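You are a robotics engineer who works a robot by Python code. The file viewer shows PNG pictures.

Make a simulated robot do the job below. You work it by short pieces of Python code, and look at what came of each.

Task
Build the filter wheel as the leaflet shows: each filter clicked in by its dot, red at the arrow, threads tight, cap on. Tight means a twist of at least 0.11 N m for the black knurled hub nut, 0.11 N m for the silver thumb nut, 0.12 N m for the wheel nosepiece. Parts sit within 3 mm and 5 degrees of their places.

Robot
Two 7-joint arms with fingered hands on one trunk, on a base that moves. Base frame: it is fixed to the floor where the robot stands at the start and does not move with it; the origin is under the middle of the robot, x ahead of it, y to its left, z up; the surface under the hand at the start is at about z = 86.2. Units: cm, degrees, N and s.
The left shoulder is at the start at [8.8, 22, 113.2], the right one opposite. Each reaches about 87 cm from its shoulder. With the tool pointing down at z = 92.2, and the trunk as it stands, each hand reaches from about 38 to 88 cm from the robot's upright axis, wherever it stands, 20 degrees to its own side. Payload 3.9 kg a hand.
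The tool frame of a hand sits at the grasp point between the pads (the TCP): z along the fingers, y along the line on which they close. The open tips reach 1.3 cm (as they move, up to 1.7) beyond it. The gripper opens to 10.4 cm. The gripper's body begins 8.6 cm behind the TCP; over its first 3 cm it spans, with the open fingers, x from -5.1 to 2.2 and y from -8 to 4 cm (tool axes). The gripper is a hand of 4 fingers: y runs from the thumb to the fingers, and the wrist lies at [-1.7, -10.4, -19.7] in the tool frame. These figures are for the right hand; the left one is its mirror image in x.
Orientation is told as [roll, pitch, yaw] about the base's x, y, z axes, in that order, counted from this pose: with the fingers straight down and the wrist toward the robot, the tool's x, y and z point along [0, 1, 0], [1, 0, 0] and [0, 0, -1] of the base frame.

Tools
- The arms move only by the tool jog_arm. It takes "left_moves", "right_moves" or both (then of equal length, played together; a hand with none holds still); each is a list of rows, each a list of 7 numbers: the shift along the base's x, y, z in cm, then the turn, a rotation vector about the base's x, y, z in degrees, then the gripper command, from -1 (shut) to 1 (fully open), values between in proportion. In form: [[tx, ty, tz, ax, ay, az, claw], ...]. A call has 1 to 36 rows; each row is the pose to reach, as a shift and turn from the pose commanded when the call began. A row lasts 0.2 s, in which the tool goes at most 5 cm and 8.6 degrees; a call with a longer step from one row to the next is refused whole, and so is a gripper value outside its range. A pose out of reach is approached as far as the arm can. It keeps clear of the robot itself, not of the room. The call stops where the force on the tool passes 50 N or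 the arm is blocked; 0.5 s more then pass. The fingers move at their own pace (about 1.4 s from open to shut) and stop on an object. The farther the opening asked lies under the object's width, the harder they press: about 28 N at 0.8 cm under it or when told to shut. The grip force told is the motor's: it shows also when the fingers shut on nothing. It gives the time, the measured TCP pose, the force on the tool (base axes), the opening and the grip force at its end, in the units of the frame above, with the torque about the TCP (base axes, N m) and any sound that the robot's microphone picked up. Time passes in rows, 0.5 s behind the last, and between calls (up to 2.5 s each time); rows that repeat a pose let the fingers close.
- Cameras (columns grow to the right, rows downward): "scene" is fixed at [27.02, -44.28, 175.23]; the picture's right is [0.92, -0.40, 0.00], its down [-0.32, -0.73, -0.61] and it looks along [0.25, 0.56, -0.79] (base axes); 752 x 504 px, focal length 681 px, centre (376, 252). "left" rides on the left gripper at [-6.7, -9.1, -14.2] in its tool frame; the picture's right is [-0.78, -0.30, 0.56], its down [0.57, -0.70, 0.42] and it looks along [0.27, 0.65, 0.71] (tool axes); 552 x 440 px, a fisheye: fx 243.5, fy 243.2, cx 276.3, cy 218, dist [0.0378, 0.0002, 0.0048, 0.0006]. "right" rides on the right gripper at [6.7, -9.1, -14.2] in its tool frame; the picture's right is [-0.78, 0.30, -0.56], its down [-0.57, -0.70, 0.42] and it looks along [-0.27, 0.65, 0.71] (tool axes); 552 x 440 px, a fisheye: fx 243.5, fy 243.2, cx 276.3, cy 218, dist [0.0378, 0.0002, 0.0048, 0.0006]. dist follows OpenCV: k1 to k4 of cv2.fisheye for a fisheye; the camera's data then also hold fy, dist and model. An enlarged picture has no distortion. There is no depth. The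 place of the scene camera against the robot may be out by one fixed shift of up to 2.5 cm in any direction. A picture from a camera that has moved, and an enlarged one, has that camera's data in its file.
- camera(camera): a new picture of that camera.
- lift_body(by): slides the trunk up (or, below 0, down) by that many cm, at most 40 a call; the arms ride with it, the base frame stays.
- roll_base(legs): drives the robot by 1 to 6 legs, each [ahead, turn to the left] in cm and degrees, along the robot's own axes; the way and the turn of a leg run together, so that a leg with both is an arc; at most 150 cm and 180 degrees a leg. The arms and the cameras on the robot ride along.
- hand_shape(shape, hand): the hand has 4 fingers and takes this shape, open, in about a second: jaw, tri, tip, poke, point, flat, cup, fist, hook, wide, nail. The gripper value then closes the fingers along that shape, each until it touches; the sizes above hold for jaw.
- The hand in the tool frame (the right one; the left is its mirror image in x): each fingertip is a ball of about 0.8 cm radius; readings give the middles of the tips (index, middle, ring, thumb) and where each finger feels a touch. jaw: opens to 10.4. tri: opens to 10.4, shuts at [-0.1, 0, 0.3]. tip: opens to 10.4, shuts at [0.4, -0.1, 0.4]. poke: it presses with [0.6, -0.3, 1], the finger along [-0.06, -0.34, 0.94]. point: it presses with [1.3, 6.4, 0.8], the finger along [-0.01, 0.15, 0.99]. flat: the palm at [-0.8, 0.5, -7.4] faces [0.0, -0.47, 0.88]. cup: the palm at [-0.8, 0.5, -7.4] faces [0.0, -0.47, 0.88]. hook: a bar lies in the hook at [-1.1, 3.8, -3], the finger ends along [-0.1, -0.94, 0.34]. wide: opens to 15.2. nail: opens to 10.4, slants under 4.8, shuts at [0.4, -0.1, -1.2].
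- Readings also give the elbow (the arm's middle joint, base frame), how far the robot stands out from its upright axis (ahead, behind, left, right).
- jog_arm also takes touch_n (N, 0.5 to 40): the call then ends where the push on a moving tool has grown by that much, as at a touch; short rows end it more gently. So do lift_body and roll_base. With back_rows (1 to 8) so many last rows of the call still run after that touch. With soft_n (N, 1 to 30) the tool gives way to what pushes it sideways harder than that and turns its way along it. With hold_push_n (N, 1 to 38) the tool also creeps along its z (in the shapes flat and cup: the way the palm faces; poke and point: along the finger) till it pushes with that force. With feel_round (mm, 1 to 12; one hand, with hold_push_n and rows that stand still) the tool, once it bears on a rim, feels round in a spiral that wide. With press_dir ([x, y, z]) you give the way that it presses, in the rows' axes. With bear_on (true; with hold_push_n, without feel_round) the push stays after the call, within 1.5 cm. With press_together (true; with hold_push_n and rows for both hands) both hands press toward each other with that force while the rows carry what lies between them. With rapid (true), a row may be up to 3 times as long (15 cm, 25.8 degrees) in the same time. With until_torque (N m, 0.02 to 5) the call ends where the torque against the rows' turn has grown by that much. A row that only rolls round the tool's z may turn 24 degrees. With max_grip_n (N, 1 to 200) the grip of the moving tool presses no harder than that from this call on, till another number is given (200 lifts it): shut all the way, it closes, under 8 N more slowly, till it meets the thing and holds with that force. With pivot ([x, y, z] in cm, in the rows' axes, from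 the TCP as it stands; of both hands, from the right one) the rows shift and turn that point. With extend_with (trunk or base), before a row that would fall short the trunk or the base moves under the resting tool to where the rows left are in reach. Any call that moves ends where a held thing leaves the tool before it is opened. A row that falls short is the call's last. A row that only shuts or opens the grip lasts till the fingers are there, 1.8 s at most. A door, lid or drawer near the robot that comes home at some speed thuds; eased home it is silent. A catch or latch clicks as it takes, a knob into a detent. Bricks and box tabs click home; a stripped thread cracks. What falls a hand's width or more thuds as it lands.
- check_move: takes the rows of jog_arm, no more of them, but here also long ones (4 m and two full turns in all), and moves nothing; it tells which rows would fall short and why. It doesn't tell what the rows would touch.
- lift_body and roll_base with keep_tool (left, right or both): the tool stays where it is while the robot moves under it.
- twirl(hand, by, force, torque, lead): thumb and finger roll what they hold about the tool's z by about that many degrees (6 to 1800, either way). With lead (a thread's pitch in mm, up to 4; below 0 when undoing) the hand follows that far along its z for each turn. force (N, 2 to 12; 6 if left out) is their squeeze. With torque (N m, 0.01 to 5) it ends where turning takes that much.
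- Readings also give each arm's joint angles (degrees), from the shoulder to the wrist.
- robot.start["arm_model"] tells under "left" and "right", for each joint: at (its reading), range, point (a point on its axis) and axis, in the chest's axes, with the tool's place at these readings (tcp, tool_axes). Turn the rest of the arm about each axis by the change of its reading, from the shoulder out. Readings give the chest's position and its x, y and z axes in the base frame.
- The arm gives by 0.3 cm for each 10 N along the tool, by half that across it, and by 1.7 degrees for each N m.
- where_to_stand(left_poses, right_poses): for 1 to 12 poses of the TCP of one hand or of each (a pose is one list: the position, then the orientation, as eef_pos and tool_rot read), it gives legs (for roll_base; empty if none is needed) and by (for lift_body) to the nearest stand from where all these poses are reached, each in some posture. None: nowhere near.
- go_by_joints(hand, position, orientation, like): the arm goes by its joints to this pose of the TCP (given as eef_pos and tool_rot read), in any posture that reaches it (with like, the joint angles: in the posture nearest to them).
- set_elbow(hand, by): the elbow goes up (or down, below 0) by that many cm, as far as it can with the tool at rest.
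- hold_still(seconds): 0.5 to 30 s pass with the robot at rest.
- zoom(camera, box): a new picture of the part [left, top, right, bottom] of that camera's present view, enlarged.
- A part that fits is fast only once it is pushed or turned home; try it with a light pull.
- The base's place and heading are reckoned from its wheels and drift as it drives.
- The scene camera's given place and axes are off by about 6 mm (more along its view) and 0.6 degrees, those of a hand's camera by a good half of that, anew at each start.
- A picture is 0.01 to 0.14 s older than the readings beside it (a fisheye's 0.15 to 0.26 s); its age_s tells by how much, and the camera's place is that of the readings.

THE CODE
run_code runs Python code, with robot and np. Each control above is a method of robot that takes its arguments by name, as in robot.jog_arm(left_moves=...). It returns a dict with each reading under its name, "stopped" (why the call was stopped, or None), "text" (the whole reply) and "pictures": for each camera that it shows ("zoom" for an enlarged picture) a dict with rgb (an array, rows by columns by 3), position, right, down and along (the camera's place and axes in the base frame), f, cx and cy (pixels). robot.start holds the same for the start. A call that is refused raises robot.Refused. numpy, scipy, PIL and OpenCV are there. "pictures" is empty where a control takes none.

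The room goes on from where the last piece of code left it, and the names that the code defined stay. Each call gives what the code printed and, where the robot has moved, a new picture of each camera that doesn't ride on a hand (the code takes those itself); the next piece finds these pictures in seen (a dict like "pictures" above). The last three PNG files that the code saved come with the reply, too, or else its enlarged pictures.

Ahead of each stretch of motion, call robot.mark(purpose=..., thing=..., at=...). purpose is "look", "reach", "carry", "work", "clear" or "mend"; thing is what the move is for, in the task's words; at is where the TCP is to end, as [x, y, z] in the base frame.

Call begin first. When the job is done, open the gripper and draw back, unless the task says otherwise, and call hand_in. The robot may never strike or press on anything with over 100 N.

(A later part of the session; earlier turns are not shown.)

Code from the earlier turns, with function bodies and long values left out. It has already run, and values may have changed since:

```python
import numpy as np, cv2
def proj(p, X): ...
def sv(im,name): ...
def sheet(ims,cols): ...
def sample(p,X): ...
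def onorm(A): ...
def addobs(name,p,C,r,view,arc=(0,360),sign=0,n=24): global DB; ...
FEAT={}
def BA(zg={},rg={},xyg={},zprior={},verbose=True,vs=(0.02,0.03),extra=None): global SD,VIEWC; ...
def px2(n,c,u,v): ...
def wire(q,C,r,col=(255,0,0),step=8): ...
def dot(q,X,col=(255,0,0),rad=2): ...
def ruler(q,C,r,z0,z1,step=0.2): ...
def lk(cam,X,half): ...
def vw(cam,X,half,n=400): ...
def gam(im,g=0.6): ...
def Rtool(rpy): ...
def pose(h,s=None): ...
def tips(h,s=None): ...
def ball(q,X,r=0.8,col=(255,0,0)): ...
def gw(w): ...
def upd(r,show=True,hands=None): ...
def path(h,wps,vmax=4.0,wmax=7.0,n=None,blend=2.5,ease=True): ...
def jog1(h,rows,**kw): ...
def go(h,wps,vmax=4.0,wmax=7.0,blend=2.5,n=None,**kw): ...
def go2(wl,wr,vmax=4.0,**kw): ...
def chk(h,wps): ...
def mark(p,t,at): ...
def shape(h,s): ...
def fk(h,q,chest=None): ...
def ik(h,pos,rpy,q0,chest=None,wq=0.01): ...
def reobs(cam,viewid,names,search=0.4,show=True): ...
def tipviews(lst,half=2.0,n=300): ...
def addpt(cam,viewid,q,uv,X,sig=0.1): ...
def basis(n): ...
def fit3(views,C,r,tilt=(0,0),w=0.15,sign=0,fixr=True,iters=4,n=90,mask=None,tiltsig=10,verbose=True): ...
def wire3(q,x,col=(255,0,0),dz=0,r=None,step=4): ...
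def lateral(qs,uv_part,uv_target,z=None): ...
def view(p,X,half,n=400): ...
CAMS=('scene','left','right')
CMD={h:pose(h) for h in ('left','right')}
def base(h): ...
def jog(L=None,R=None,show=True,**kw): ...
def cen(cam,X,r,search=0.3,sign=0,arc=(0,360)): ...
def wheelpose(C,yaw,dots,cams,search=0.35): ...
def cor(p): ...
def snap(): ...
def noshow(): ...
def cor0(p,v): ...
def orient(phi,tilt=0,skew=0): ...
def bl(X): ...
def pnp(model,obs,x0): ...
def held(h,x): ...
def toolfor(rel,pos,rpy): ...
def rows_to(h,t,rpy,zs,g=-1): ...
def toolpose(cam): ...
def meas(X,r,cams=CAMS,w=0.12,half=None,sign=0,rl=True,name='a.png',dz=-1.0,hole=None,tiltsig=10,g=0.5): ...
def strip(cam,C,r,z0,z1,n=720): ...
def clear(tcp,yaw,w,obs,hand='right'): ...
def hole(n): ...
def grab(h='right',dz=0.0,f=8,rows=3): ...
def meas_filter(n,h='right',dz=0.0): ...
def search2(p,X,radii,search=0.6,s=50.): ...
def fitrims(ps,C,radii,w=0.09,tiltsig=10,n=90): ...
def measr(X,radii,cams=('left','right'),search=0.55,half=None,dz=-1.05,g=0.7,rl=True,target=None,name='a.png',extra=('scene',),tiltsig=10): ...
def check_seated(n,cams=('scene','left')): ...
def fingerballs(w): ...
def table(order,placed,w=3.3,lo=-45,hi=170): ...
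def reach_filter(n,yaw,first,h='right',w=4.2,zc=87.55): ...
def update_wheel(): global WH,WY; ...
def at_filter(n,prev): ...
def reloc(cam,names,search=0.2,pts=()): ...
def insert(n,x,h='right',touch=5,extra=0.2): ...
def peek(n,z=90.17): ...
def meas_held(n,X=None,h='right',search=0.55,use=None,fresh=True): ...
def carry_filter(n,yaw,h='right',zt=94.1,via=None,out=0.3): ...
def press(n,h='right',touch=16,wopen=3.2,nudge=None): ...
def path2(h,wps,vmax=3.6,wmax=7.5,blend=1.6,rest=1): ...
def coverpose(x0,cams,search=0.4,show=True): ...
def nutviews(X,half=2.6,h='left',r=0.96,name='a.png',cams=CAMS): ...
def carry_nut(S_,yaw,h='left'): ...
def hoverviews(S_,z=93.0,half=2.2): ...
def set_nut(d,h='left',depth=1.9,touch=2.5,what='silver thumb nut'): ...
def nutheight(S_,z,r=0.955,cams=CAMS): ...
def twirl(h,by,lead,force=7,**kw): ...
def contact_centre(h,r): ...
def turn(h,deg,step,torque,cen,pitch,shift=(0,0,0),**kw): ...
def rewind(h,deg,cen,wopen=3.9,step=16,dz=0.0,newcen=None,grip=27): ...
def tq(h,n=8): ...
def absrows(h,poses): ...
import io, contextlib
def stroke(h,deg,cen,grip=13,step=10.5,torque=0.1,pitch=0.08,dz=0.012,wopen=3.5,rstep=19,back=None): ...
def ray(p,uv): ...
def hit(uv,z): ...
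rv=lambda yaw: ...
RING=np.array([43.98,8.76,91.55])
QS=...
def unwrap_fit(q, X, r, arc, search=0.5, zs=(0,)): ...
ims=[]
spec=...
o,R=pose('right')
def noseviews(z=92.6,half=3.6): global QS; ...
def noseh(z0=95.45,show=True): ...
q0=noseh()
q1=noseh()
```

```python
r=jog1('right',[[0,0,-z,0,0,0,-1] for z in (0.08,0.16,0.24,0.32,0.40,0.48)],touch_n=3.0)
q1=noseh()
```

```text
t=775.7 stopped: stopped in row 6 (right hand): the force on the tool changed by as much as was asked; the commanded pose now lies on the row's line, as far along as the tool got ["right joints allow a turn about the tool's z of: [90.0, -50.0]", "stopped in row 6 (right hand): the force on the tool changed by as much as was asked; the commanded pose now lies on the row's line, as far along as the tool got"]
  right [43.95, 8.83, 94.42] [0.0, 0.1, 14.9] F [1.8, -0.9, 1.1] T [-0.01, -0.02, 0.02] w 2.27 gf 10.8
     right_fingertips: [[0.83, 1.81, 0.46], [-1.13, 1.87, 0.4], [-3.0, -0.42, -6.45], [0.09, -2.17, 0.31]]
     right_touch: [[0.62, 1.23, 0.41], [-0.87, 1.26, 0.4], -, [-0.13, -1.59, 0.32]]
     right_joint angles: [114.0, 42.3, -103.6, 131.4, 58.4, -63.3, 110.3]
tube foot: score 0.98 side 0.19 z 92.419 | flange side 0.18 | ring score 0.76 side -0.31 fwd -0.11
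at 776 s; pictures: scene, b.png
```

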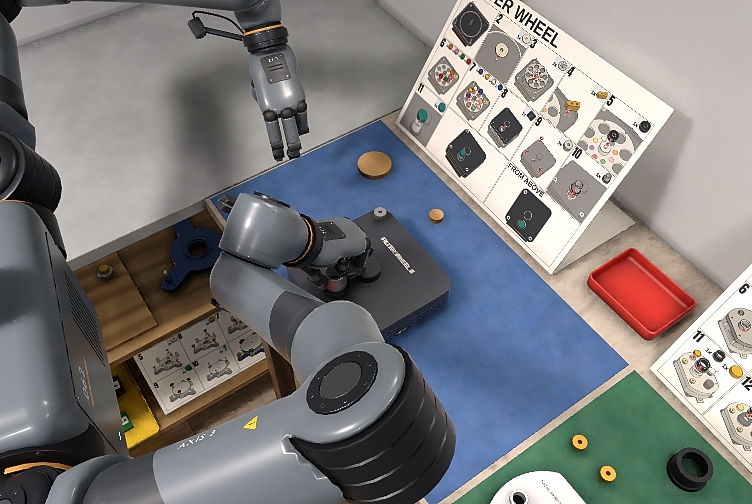

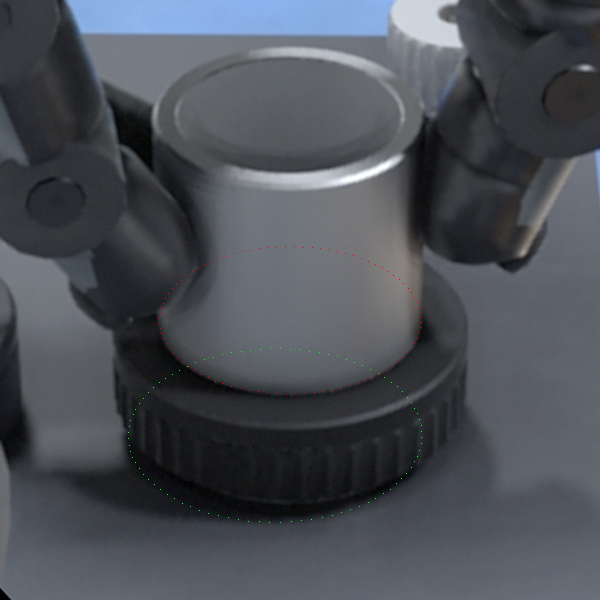

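```python
def stroke2(h,deg,cen,rad,grip=13,step=10.5,torque=0.1,pitch=0.08,dz=0.0,wopen=4.7,rstep=19,back=None,shift=(0,0,0)):
    with contextlib.redirect_stdout(io.StringIO()):
        r0=rewind(h,deg if back is None else back,cen,wopen=wopen,step=rstep,dz=dz,grip=grip)
        bad=r0 is None or bool(r0['stopped'])
        if not bad:
            c0=contact_centre(h,rad); r=turn(h,deg,step,torque,cen,pitch,shift=shift)
    if bad: print('rewind problem',r0 and r0['text']); return None
    print('t %.0f'%r['time_s'],'regrip',r0[h+'_eef_pos'],'F',r0[h+'_ft_force'],'gf',r0[h+'_gripper_force'],c0,'| end',r[h+'_eef_pos'],r[h+'_tool_rot'],'F',r[h+'_ft_force'],'T',r[h+'_torque'],contact_centre(h,rad),r['stopped'])
    return r
def noseh2():
    q=vw('left',np.r_[RING[:2],92.6],3.6,600); q['rgb']=gam(q['rgb'],0.7)
    t=unwrap_fit(q,np.r_[RING[:2],92.25],1.56,[(225,315)],0.5)
    gimg=q['rgb'].astype(float); col=gimg[10:70,200:300,2].mean(1); e=np.diff(col); i=np.argmin(e); w=np.clip(-e[i-3:i+4],0,None); ye=10.5+(np.arange(i-3,i+4)*w).sum()/w.sum()
    v=np.array(proj(q,(t[3]-1.56*np.cross([0,0,1],q['right']))[None])).ravel()[1]
    print('foot row %.1f  cover edge row %.1f  diff %.1f px (69 px/cm) score %.2f'%(v,ye,v-ye,t[0])); wire(q,t[3],1.56,(255,0,0),4); return q
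snap(); qa=noseh2()
r=stroke2('right',180,(-0.15,0.0),1.54,step=8.0,shift=(0,0,-0.05))
snap(); qb=noseh2(); sv(np.hstack([qa['rgb'],qb['rgb']]),'b.png')
```

```text
foot row 393.6  cover edge row 34.4  diff 359.2 px (69 px/cm) score 0.98
t 787 regrip [43.97, 8.61, 94.29] F [0.1, -0.2, -0.2] gf 12.2 (array([-0.22,  0.04]), 3) | end [43.87, 8.74, 94.24] [-0.1, 0.0, 15.0] F [-0.3, -3.1, 0.8] T [-0.03, -0.01, 0.01] (array([-0.1 ,  0.08]), 3) None
foot row 400.6  cover edge row 36.6  diff 364.0 px (69 px/cm) score 0.97
at 787 s; pictures: scene, b.png
```

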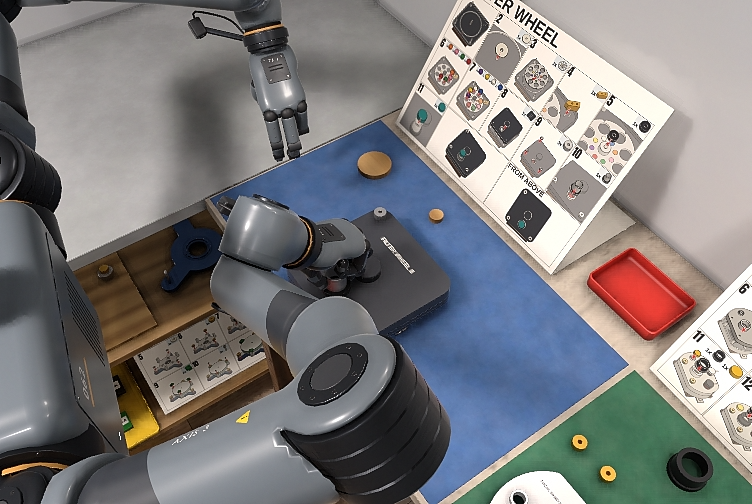

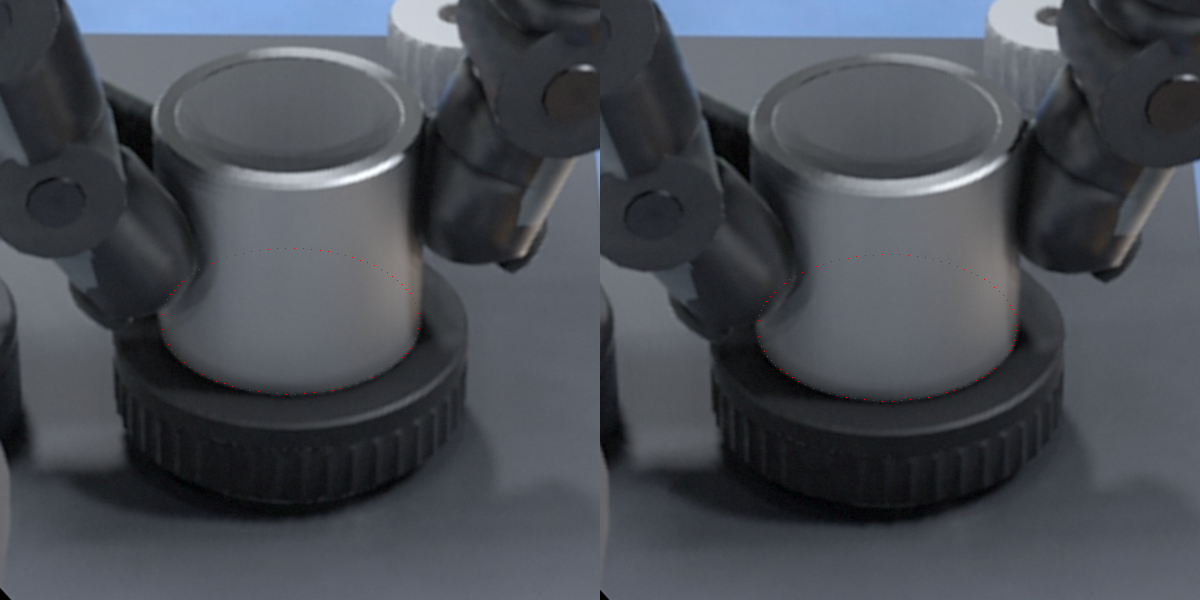

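```python
for i in range(3):
    r=stroke2('right',180,(-0.15,0.03),1.54,grip=22,step=7.5,torque=0.11,pitch=0.1,dz=0.02)
    snap(); qb=noseh2()
    if r is None or r['stopped']: break
sv(np.hstack([qa['rgb'],qb['rgb']]),'b.png')
```

```text
t 798 regrip [44.04, 8.53, 94.31] F [1.0, 0.2, 0.1] gf 21.9 (array([-0.04,  0.12]), 3) | end [43.83, 8.86, 94.27] [0.3, -0.2, 14.9] F [-2.0, -3.1, -0.2] T [-0.03, 0.01, -0.01] (array([-0.2 ,  0.05]), 3) None
foot row 400.6  cover edge row 34.7  diff 365.9 px (69 px/cm) score 0.98
t 810 regrip [44.22, 8.56, 94.25] F [2.4, -0.1, 0.6] gf 21.6 (array([-0.01,  0.19]), 3) | end [43.79, 8.65, 94.22] [0.2, 0.0, 15.1] F [-1.0, -0.7, 1.1] T [0.02, 0.01, 0.02] (array([-0.14,  0.18]), 3) None
foot row 402.6  cover edge row 34.6  diff 368.0 px (69 px/cm) score 0.98
t 821 regrip [44.19, 8.63, 94.31] F [0.5, -0.2, 0.3] gf 15.5 (array([-0.01,  0.17]), 3) | end [43.88, 8.71, 94.27] [0.0, -0.2, 15.1] F [-0.6, -3.0, -0.5] T [-0.03, 0.0, -0.01] (array([-0.12,  0.07]), 3) None
foot row 397.8  cover edge row 28.6  diff 369.2 px (69 px/cm) score 0.99
at 821 s; pictures: scene, b.png
```

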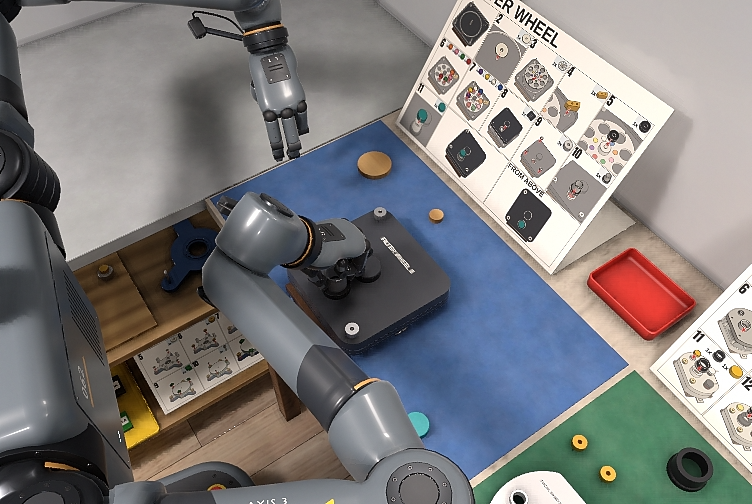

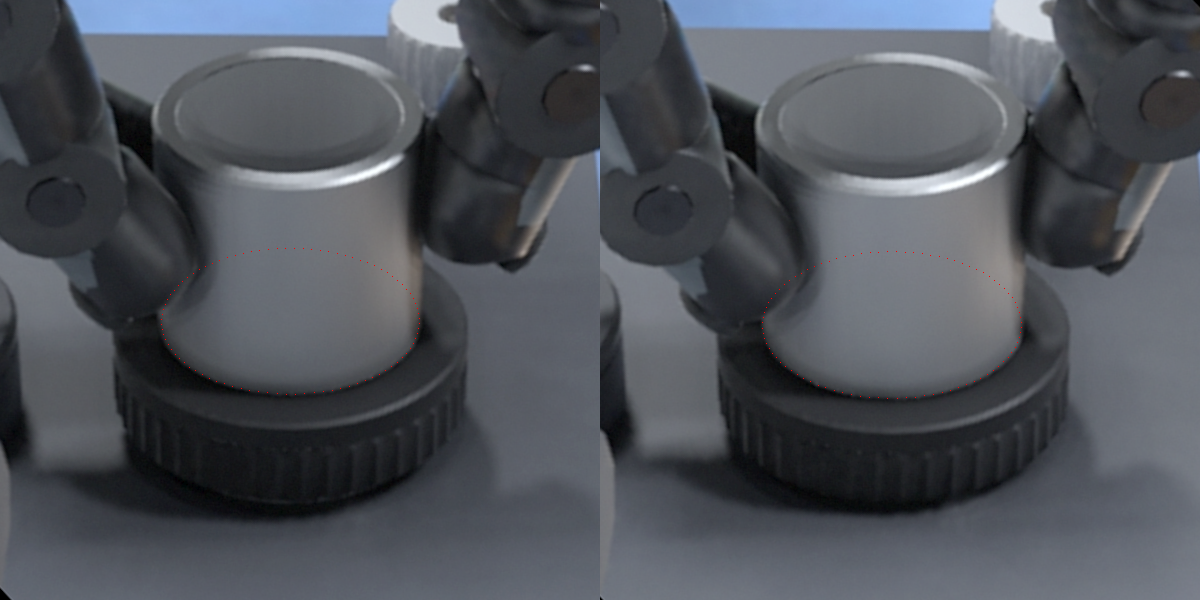

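```python
print(r['right_elbow'],r['right_joint angles'] if 'right_joint angles' in r else '')
for i in range(3):
    r=stroke2('right',180,(-0.12,0.08),1.54,grip=22,step=7.0,torque=0.11,pitch=0.075,dz=0.02)
    snap(); qb=noseh2()
    if r is None or r['stopped']: break
    print(r['right_elbow'])
    if r['right_elbow'][2]<100: break
sv(np.hstack([qa['rgb'],qb['rgb']]),'b.png')
```

```text
[36.69, -30.57, 113.7] [81.3, 39.1, -79.2, 130.1, 46.3, -86.7, 94.9]
t 833 regrip [44.17, 8.81, 94.12] F [-0.8, 0.2, -0.2] gf 16.3 (array([0.02, 0.19]), 3) | end [43.91, 8.64, 94.22] [0.2, -0.2, 15.2] F [0.0, -7.4, 1.2] T [0.0, 0.01, 0.04] (array([-0.03,  0.08]), 3) None
foot row 403.8  cover edge row 30.6  diff 373.2 px (69 px/cm) score 0.97
[35.07, -28.71, 125.71]
t 846 regrip [44.17, 8.59, 94.07] F [-0.8, -0.4, 0.4] gf 15.5 (array([-0.02,  0.18]), 3) | end [43.87, 8.75, 94.13] [0.4, 0.1, 15.3] F [0.6, -3.4, -0.3] T [0.0, -0.08, 0.17] (array([-0.09,  0.06]), 3) stopped in row 26 (right hand): the torque grew by the amount asked; the commanded pose is now the measured one
foot row 406.7  cover edge row 32.5  diff 374.2 px (69 px/cm) score 0.98
at 846 s; pictures: scene, b.png
```

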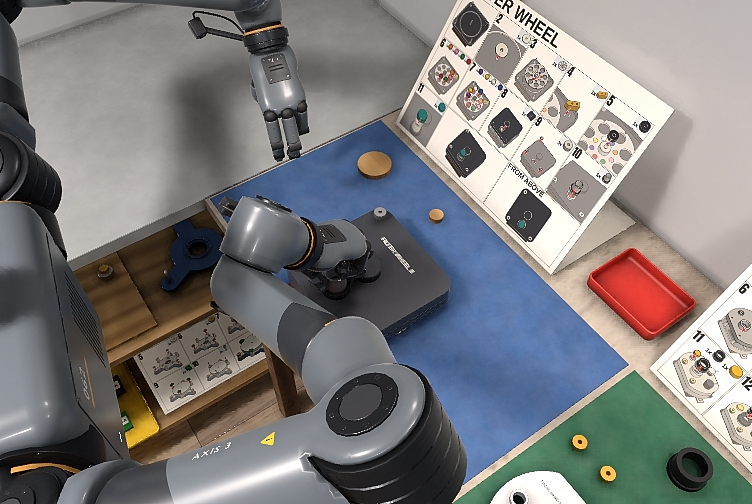

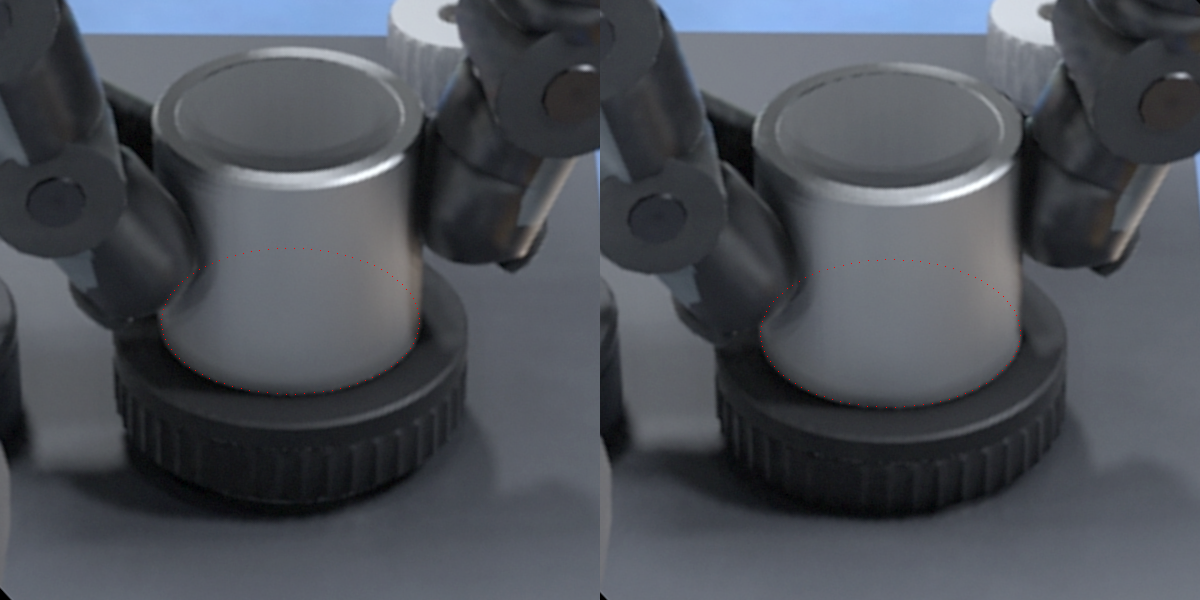

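```python
r=robot.hold_still(seconds=0.5); print(r['right_torque'],r['right_ft_force'],r['right_touch'] if 'right_touch' in r else '')
snap(); print(FEAT['cap'])
ims=[]
for c in CAMS:
    q=vw(c,np.r_[FEAT['cap'][:2],86.8],3.0,500)
    if q is None: ims.append(np.zeros((500,500,3),np.uint8)); continue
    q['rgb']=gam(q['rgb'],0.75); wire(q,FEAT['cap'][:3],1.75,(255,0,0),6); ims.append(q['rgb'])
sv(sheet(ims,3),'a.png')
```

```text
[0.01, -0.05, 0.17] [0.9, -3.3, 1.0] [[0.74, 1.5, 0.37], [-0.88, 1.42, 0.33], None, [-0.1, -1.43, 0.24]]
[ 46.49 -13.33  87.23   1.7 ]
at 846 s; pictures: scene, a.png
```

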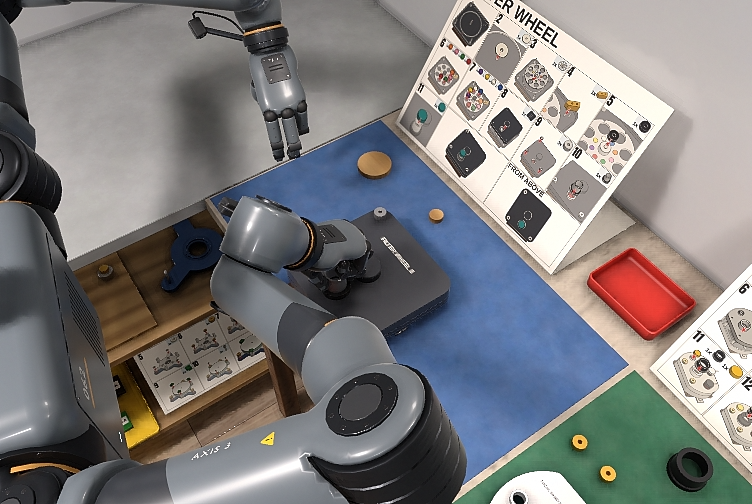

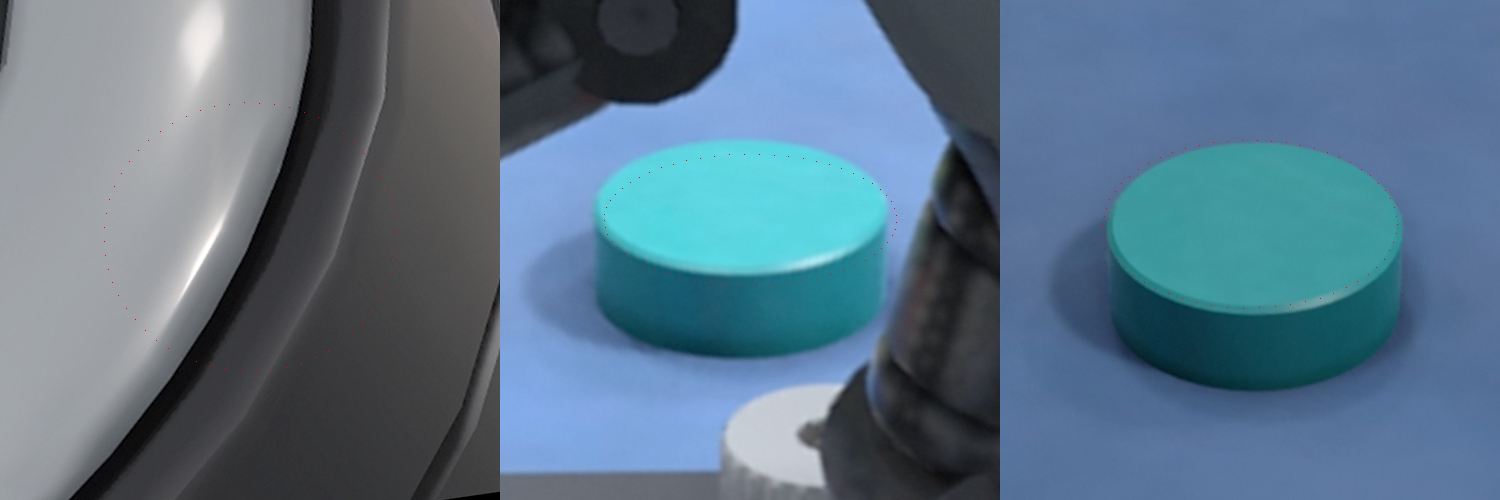

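```python
g=gw(5.2)
o,R=CMD['right']; mark('clear','wheel nosepiece',o+[0,0,3.3])
r=jog1('right',[[0,0,0,0,0,0,g]])
o,R=CMD['right']; rpyK=[0,0,82]; tK=np.r_[FEAT['cap'][:2],87.5]-Rtool(rpyK)@np.array([-0.12,0.03,0])
wps=[(o+[0,0,3.4],[0,0,18],g),(np.r_[o[:2]*0.65+tK[:2]*0.35,97.2],[0,0,50],g),(tK+[0,0.5,5.5],[0,0,80],g),(tK+[0,0,2.2],rpyK,g),(tK,rpyK,g)]
rows=np.array(path2('right',wps,vmax=3.0,wmax=8.0,blend=1.0,rest=1)); rows[:,6]=g
print(rows[:,:3]+o); rr=robot.check_move(right_moves=rows.tolist()); print(rr['text'][:260])
if rr['text'].startswith('every'):
    mark('reach','cap',tK)
    r=jog1('right',rows)
    snap(); nutviews(FEAT['cap'][:3],4.2,r=1.75)
```

```text
t=847.7 stopped: None ["right joints allow a turn about the tool's z of: [90.0, -50.0]"]
  right [43.87, 8.82, 94.19] [0.2, 0.2, 15.0] F [0.5, 0.0, -0.2] T [-0.01, 0.0, -0.01] w 5.07 gf 0.0
     right_mean force: [0.48, -0.93, 0.03]
     right_fingertips: [[0.98, 3.27, 0.41], [-1.14, 3.31, 0.4], [-3.05, -0.7, -5.45], [0.0, -3.5, 0.25]]
     right_joint angles: [109.5, 42.8, -100.5, 131.5, 56.9, -66.3, 108.5]
     off command [0.   0.07 0.06]
[[ 43.87   8.72  95.41]
 [ 43.91   8.29  97.44]
 [ 44.12   6.46  97.38]
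 [ 44.33   4.62  97.3 ]
 [ 44.54   2.79  97.22]
 [ 44.75   0.88  97.09]
 [ 45.07  -1.83  96.3 ]
 [ 45.38  -4.53  95.48]
 [ 45.7   -7.23  94.66]
 [ 46.02  -9.94  93.84]
 [ 46.33 -12.62  92.97]
 [ 46.37 -13.32  90.28]
 [ 46.37 -13.42  88.29]
 [ 46.37 -13.42  87.74]
 [ 46.37 -13.42  87.51]
 [ 46.37 -13.42  87.44]]
every row is in reach
right fingertips at the last pose, as now bent (base frame): [[45.8, -10.0, 87.1], [47.9, -10.3, 87.0], [49.2, -14.5, 92.9], [45.9, -16.9, 87.2]]
t=851.2 stopped: None ["right joints allow a turn about the tool's z of: [10.0, -170.0]"]
  right [46.22, -13.51, 87.5] [0.2, -0.2, 82.0] F [0.2, -0.6, 1.3] T [0.01, 0.0, 0.04] w 5.09 gf 0.1
     right_fingertips: [[0.98, 3.27, 0.41], [-1.05, 3.4, 0.41], [-2.97, -0.71, -5.4], [0.0, -3.5, 0.25]]
     right_touch: [-, [-1.23, 3.25, 1.28], -, -]
     right_joint angles: [94.4, 83.1, -103.4, 127.1, 119.8, -34.3, -40.0]
     off command [-0.15 -0.09  0.06]
at 851 s; pictures: scene, a.png
```

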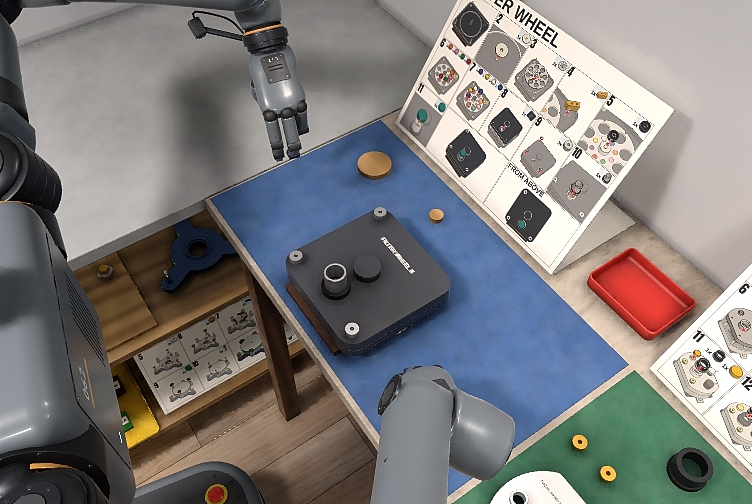

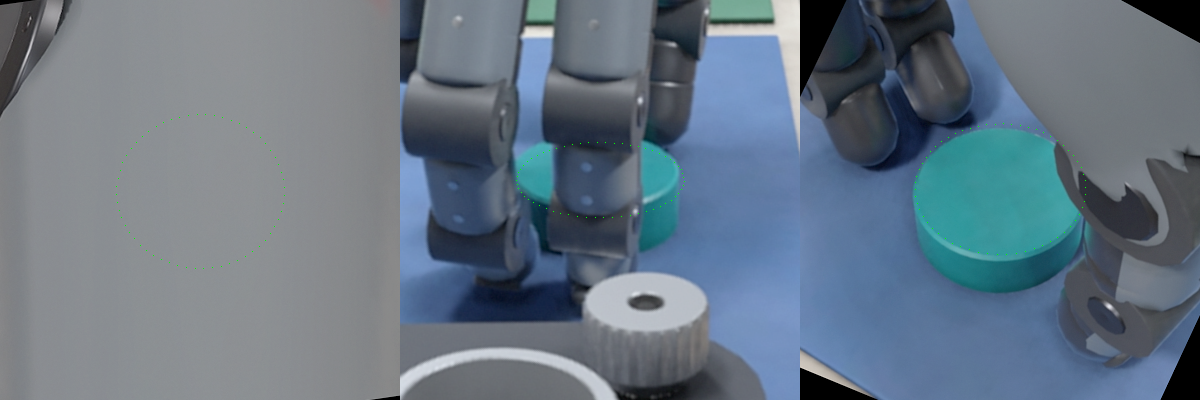

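```python
r=grab('right',0.02,11,rows=4); cc=contact_centre('right',1.75); print(cc)
snap(); TUBE=np.r_[RING[:2],94.82]; ims=[]
for c in ('scene','left'):
    q=vw(c,TUBE-[0,0,1.5],3.6,600); q['rgb']=gam(q['rgb'],0.75); b=unwrap_fit(q,TUBE,1.56,[(0,180)],0.4); print(c,b); wire(q,b[3],1.56,(255,0,0),4); ims.append(q['rgb'])
q=vw('right',FEAT['cap'][:3],3.6,600); ims.append(gam(q['rgb'],0.75)); sv(sheet(ims,3),'a.png')
```

```text
t=852.7 stopped: None ["right joints allow a turn about the tool's z of: [10.0, -170.0]"]
  right [46.23, -13.5, 87.53] [0.1, 0.0, 82.1] F [0.6, -0.4, 3.2] T [-0.07, 0.0, 0.0] w 2.76 gf 11.2
     right_mean force: [-0.5, -0.86, 1.77]
     right_fingertips: [[0.92, 2.01, 0.43], [-1.11, 2.07, 0.48], [-2.99, -0.7, -5.57], [0.02, -2.58, 0.28]]
     right_touch: [[0.57, 1.41, 0.36], [-0.93, 1.34, 0.33], -, [-0.02, -2.06, 0.46]]
     right_joint angles: [94.5, 83.0, -103.4, 127.1, 119.7, -34.4, -39.9]
     off command [-0.14 -0.08  0.07]
(array([-0.1 , -0.24]), 3)
scene (np.float64(0.9998847815057237), np.float64(3.3306690738754696e-16), np.float64(0.060000000000000386), array([44.  ,  8.82, 94.82]))
left (np.float64(0.9999670531085196), np.float64(-0.1399999999999998), np.float64(0.38000000000000067), array([44.19,  8.42, 94.82]))
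at 853 s; pictures: scene, a.png
```

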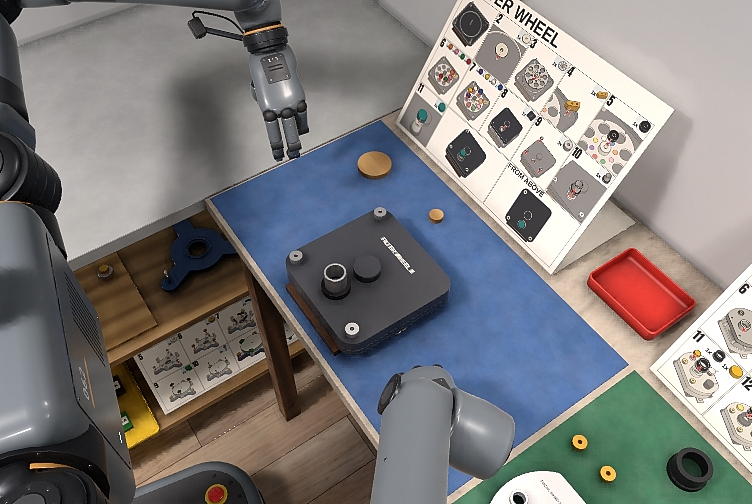

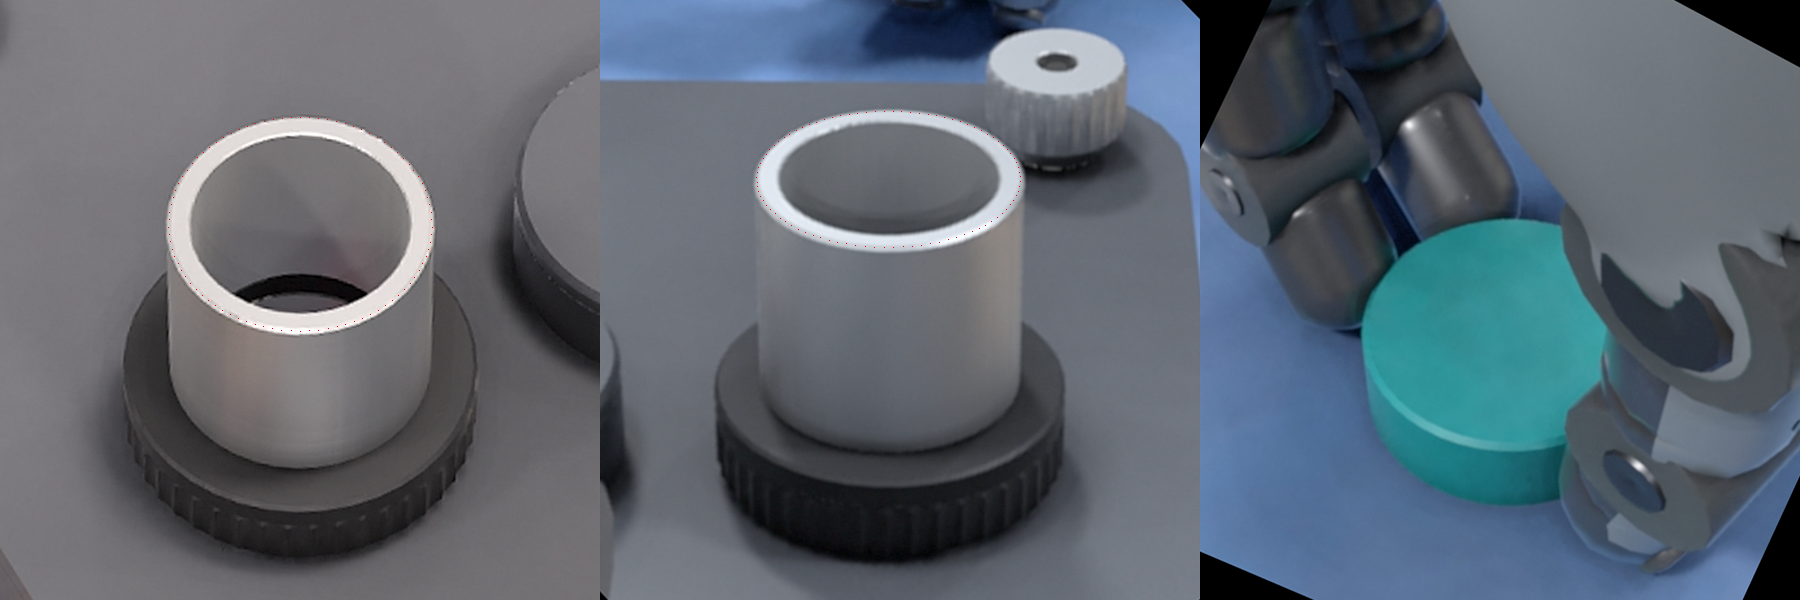

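```python
OFFK=np.array([-0.1,-0.24,0]); o,R=CMD['right']
rpy=[0,0,30]; t=np.r_[43.93,8.72,96.85]-Rtool(rpy)@OFFK
wps=[(o+[0,0,1.0],[0,0,82]),(o+[0,0.5,6.5],[0,0,78]),(np.r_[o[:2]*0.55+t[:2]*0.45,98.2],[0,0,55]),(np.r_[o[:2]*0.05+t[:2]*0.95,98.0],[0,0,32]),(t,rpy)]
rows=np.array(path2('right',wps,vmax=2.6,wmax=7.0,blend=1.0,rest=1)); rows[:,6]=-1
print(rows[:,:3]+o); rr=robot.check_move(right_moves=rows.tolist()); print(rr['text'][:100])
def capviews(z=95.3,half=3.2):
    global QS
    snap(); QS=[vw(c,np.r_[RING[:2],z],half,600) for c in CAMS]
    sv(sheet([gam(q['rgb'],0.7) if q else np.zeros((600,600,3),np.uint8) for q in QS],3),'a.png'); print(contact_centre('right',1.75))
if rr['text'].startswith('every'):
    mark('carry','cap',t-[0,0,1.4])
    r=jog1('right',rows); capviews()
```

```text
[[ 46.49 -13.32  88.53]
 [ 46.5  -13.13  90.57]
 [ 46.5  -12.92  92.96]
 [ 46.35 -11.38  94.54]
 [ 46.11  -9.19  95.51]
 [ 45.88  -7.    96.48]
 [ 45.64  -4.81  97.45]
 [ 45.4   -2.54  98.12]
 [ 45.16  -0.15  98.07]
 [ 44.91   2.24  98.03]
 [ 44.67   4.64  97.99]
 [ 44.43   7.03  97.95]
 [ 44.28   8.51  97.3 ]
 [ 44.24   8.83  96.96]
 [ 44.23   8.97  96.82]
 [ 44.22   9.01  96.78]]
every row is in reach
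right fingertips at the last pose, as now bent (base frame): [[45.5, 10.8, 96.
t=856.1 stopped: None ["right joints allow a turn about the tool's z of: [110.0, -40.0]"]
  right [44.13, 9.12, 96.7] [0.0, -0.1, 30.2] F [-1.3, 0.4, -0.8] T [-0.02, 0.0, 0.02] w 2.64 gf 11.0
     right_fingertips: [[0.76, 1.93, 0.39], [-1.11, 2.07, 0.48], [-2.99, -0.55, -6.37], [-0.04, -2.51, 0.3]]
     right_touch: [[0.54, 1.4, 0.43], [-0.9, 1.5, 0.45], -, [0.02, -2.0, 0.29]]
     right_joint angles: [113.0, 48.5, -101.4, 132.2, 59.2, -53.9, 92.5]
     off command [-0.09  0.11 -0.08]
(array([-0.25, -0.19]), 3)
at 856 s; pictures: scene, a.png
```

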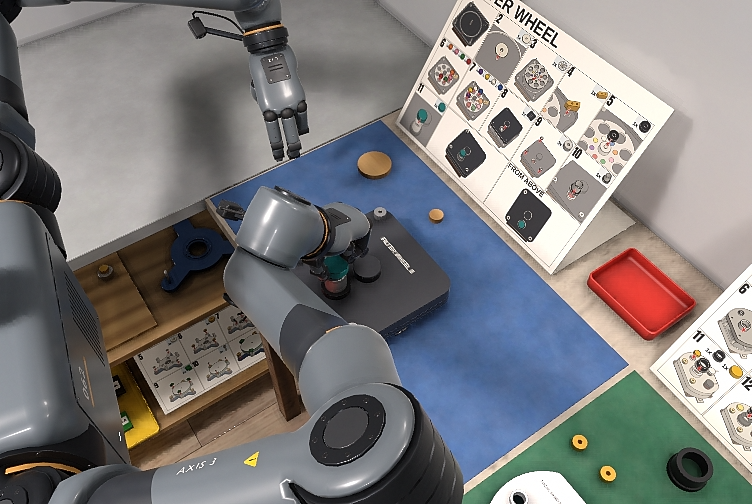

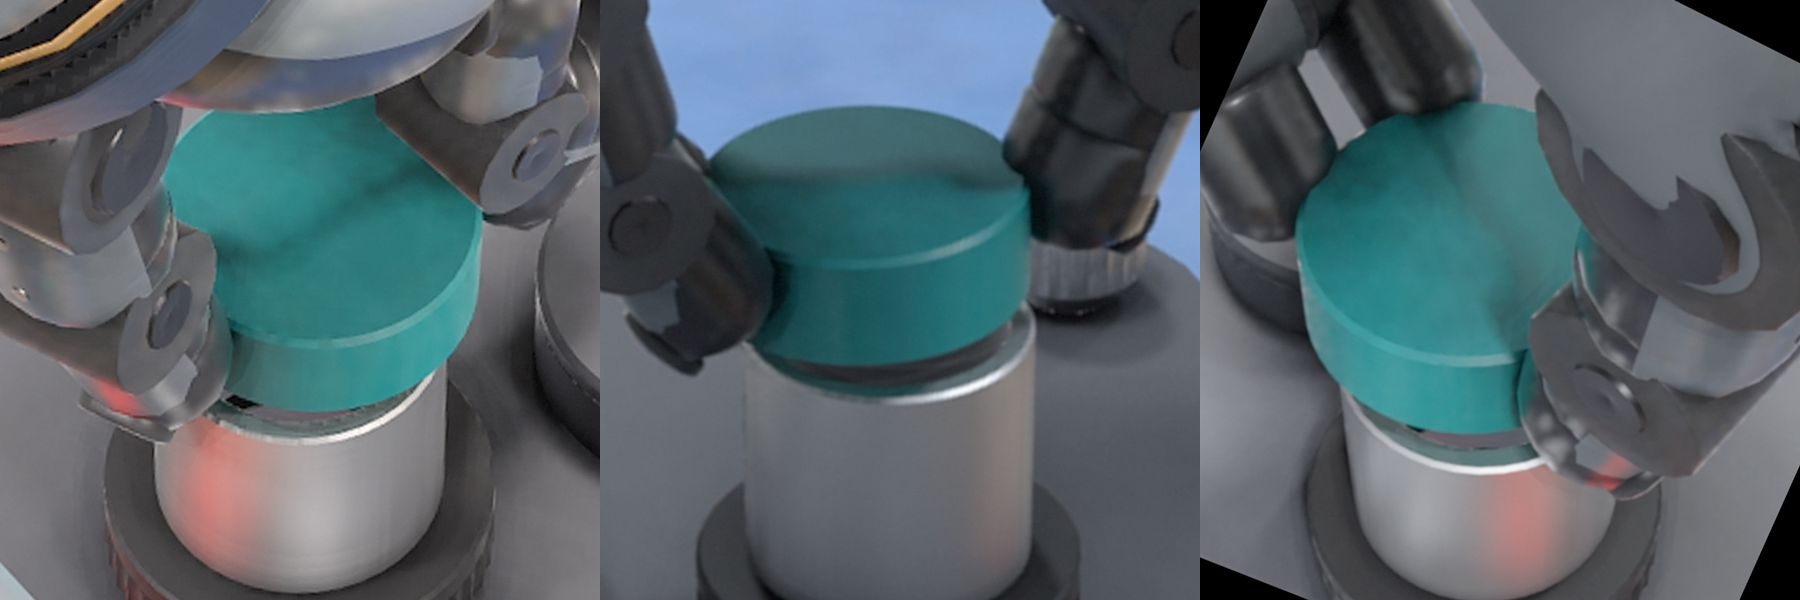

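```python
ZC=96.42
spec=[[('cap',np.r_[RING[:2],ZC],1.72,[(-100,15),(115,160)]),('tube',np.r_[RING[:2],94.85],1.56,[(245,335)]),('foot',np.r_[RING[:2],92.05],1.56,[(200,340)])],
      [('cap',np.r_[RING[:2],ZC],1.72,[(35,150)]),('tube',np.r_[RING[:2],94.85],1.56,[(200,350)])],
      [('cap',np.r_[RING[:2],ZC],1.72,[(80,185)]),('tube',np.r_[RING[:2],94.85],1.56,[(200,285)]),('foot',np.r_[RING[:2],92.05],1.56,[(200,320)])]]
ims=[];A_=[];B_=[]
for q,sp in zip(QS,spec):
    q2=dict(q); q2['rgb']=gam(q['rgb'],0.7)
    res=[(nm,rr_,unwrap_fit(q2,X_,rr_,arc,0.6)) for nm,X_,rr_,arc in sp]
    for nm,rr_,b in res: print(nm,'score %.2f right %.2f fwd %.2f'%b[:3]); wire(q2,b[3],rr_,(255,0,0),4)
    ims.append(q2['rgb']); A_.append(q['right'][:2]); B_.append(res[0][2][1]-res[-1][2][1])
sv(sheet(ims,3),'a.png'); print(np.array(A_),B_); dK=np.linalg.lstsq(np.array(A_),np.array(B_),rcond=None)[0]; print(dK,np.array(A_)@dK-B_)
```

```text
cap score 0.63 right 0.18 fwd 0.40
tube score 1.00 right -0.02 fwd 0.08
foot score 1.00 right 0.00 fwd -0.02
cap score 0.99 right -0.38 fwd 0.58
tube score 0.99 right -0.14 fwd 0.34
cap score 0.51 right -0.36 fwd -0.10
tube score 0.99 right -0.20 fwd -0.32
foot score 0.87 right -0.18 fwd -0.28
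[[ 0.95 -0.31]
 [-0.98 -0.2 ]
 [-0.16 -0.99]] [np.float64(0.18000000000000016), np.float64(-0.2400000000000002), np.float64(-0.18000000000000016)]
[0.23 0.14] [-0.01 -0.01  0.  ]
at 856 s; pictures: a.png
```

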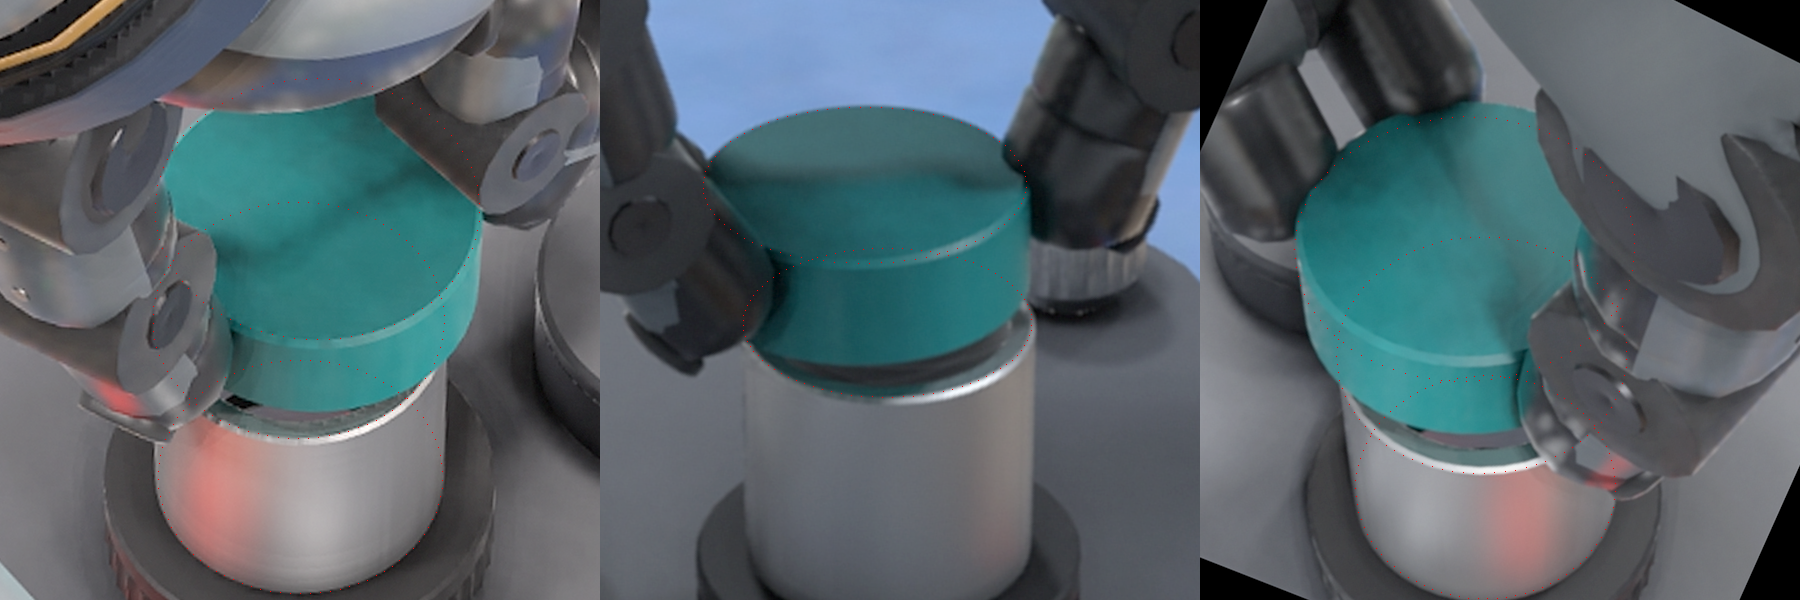

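```python
o,R=pose('right'); mark('carry','cap',o+[-0.23,-0.14,-1.5])
r=jog1('right',[[-0.23,-0.14,-z,0,0,0,-1] for z in np.r_[0.03,0.2,0.4,np.arange(0.55,1.81,0.14)]],touch_n=3.5)
print([l for l in r['text'].split('\n') if 'sound' in l or 'heard' in l]); capviews(z=94.6)
```

```text
t=859.3 stopped: stopped in row 12 (right hand): the force on the tool changed by as much as was asked; the commanded pose now lies on the row's line, as far along as the tool got ["right joints allow a turn about the tool's z of: [110.0, -40.0]", "stopped in row 12 (right hand): the force on the tool changed by as much as was asked; the commanded pose now lies on the row's line, as far along as the tool got"]
  right [44.14, 8.91, 95.32] [0.0, -0.1, 30.2] F [-0.4, -0.2, 1.1] T [-0.03, -0.03, -0.05] w 2.67 gf 10.8
     right_fingertips: [[0.76, 1.93, 0.39], [-1.09, 1.91, 0.37], [-2.92, -0.41, -6.44], [-0.04, -2.51, 0.3]]
     right_touch: [[0.6, 1.41, 0.5], [-0.88, 1.35, 0.42], -, [-0.11, -1.96, 0.32]]
     right_joint angles: [111.1, 47.9, -102.4, 132.4, 55.7, -54.1, 94.0]
[]
(array([-0.08, -0.21]), 3)
at 859 s; pictures: scene, a.png
```

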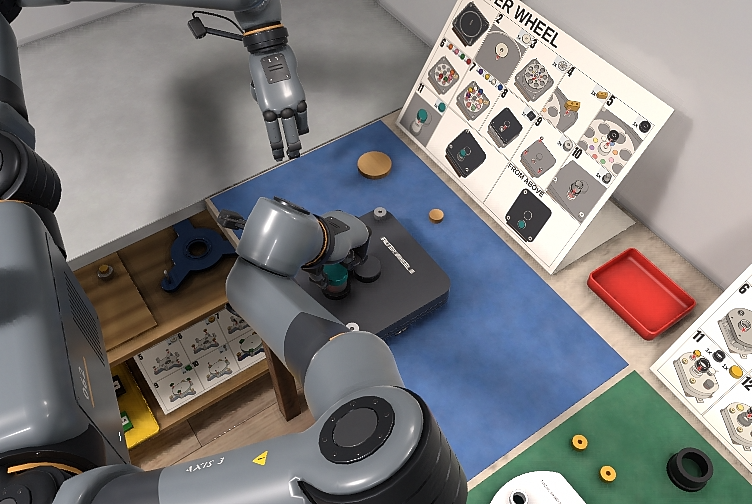

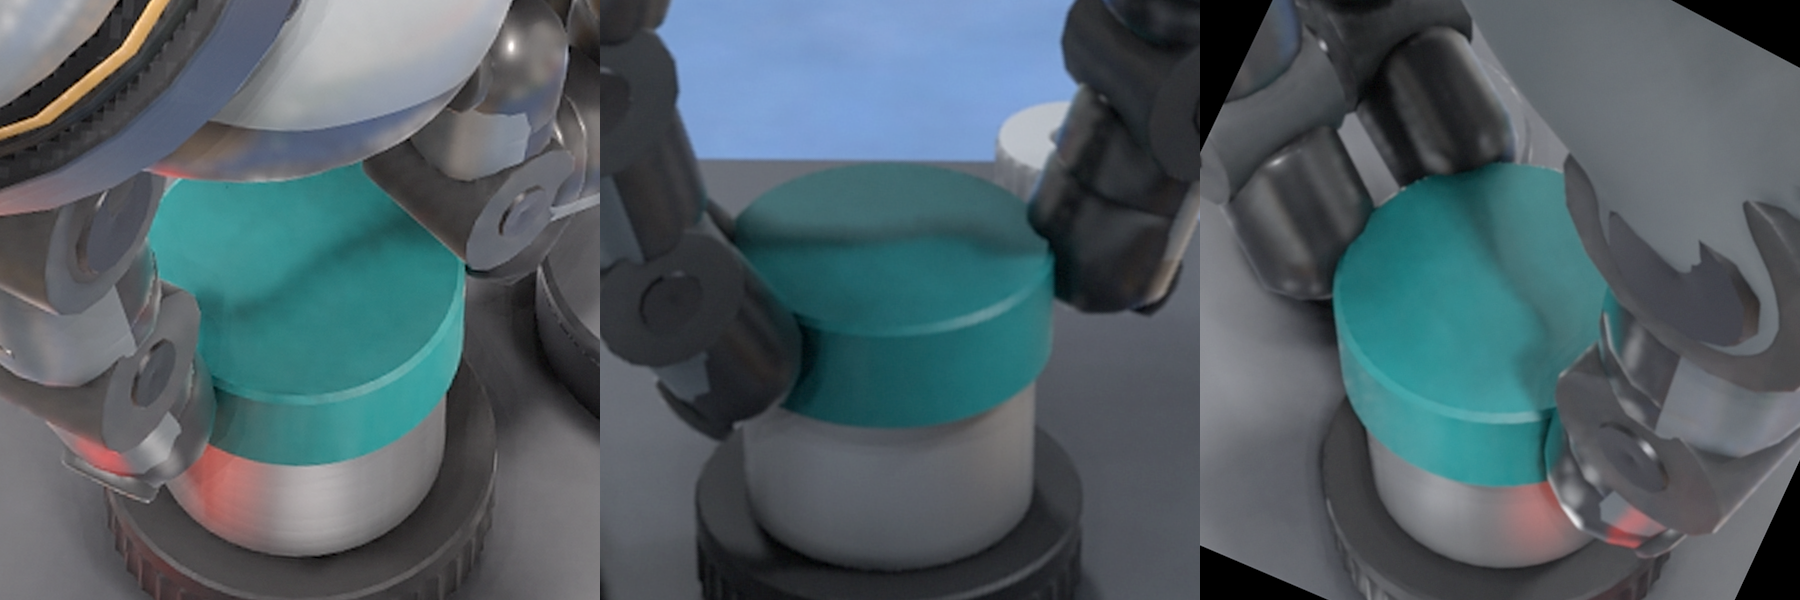

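```python
def caph():
    q=vw('left',np.r_[RING[:2],94.0],3.2,600); q['rgb']=gam(q['rgb'],0.7)
    f=unwrap_fit(q,np.r_[RING[:2],92.05],1.56,[(225,315)],0.6)
    c=unwrap_fit(q,np.r_[RING[:2],94.0],1.75,[(250,320)],0.8)
    d=np.r_[RING[:2],93]-q['position']; k=-d[2]/np.hypot(*d[:2])
    print('cap rim above tube foot %.3f side %.2f scores %.2f %.2f'%(1.95+(c[2]-f[2])*k,c[1]-f[1],f[0],c[0])); wire(q,f[3],1.56,(255,0,0),4); wire(q,c[3],1.75,(255,0,0),4); return q
qa=caph()
mark('work','cap',[44.1,8.9,95.0])
r=jog1('right',[[0,0,0,0,0,0,-1]]*1+[[0,0,-z,0,0,0,-1] for z in np.arange(0.05,1.01,0.08)],touch_n=16,max_grip_n=26)
print(r['text'][:500])
snap(); qb=caph(); sv(np.hstack([qa['rgb'],qb['rgb']]),'b.png')
```

```text
cap rim above tube foot 1.724 side -0.18 scores 0.96 0.49
t=862.2 stopped: None ["right joints allow a turn about the tool's z of: [100.0, -40.0]", 'heard: snap']
  right [43.94, 9.03, 95.24] [0.1, -0.6, 30.3] F [-1.6, -0.3, 12.9] T [-0.03, 0.02, -0.02] w 2.36 gf 25.8
     right_fingertips: [[0.76, 1.84, 0.41], [-1.1, 1.84, 0.36], [-2.92, -0.41, -6.44], [-0.04, -2.51, 0.3]]
     right_touch: [[0.6, 1.3, 0.41], [-0.98, 1.56, 0.33], -, [-0.09, -1.91, 0.35]]
     right_joint angles: [110.4, 47.6, -102.6, 132.2, 54.5, -54.2, 94.5]
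     off command [-0.2   0.12  0.85]
time_s: 862.2
left_eef_pos: [43.76, 31.51, 100.27]
left_tool_rot: [0.2, 0.1, -91.1]
left_ft_force: [0.4, 0.2, 0.2]
left_torque: [0.04, 0.01, -0.01]
left_gripper_width: 4.0
left_gripper_force: 0.0
left_shape: tri
left_fingertips: [[-0.85, 2.82, 0.38], [1.16, 2.7, 0.39], [3.09, -0.68, -5.46], [0.02, -2.88, 0.24]]
left_joint angles: [99.6, 107.8, -94.6, 115.4, 142.5, -73.4, -72.2]
left_elbow: [11.5, 49.34, 123.8]
right_eef_pos: [43.94, 9.03, 95.24]
right_tool_rot: [0.1, -0.6, 30.3]
right_ft_force: 
cap rim above tube foot 1.856 side -0.04 scores 0.95 0.52
at 862 s; pictures: scene, b.png
```

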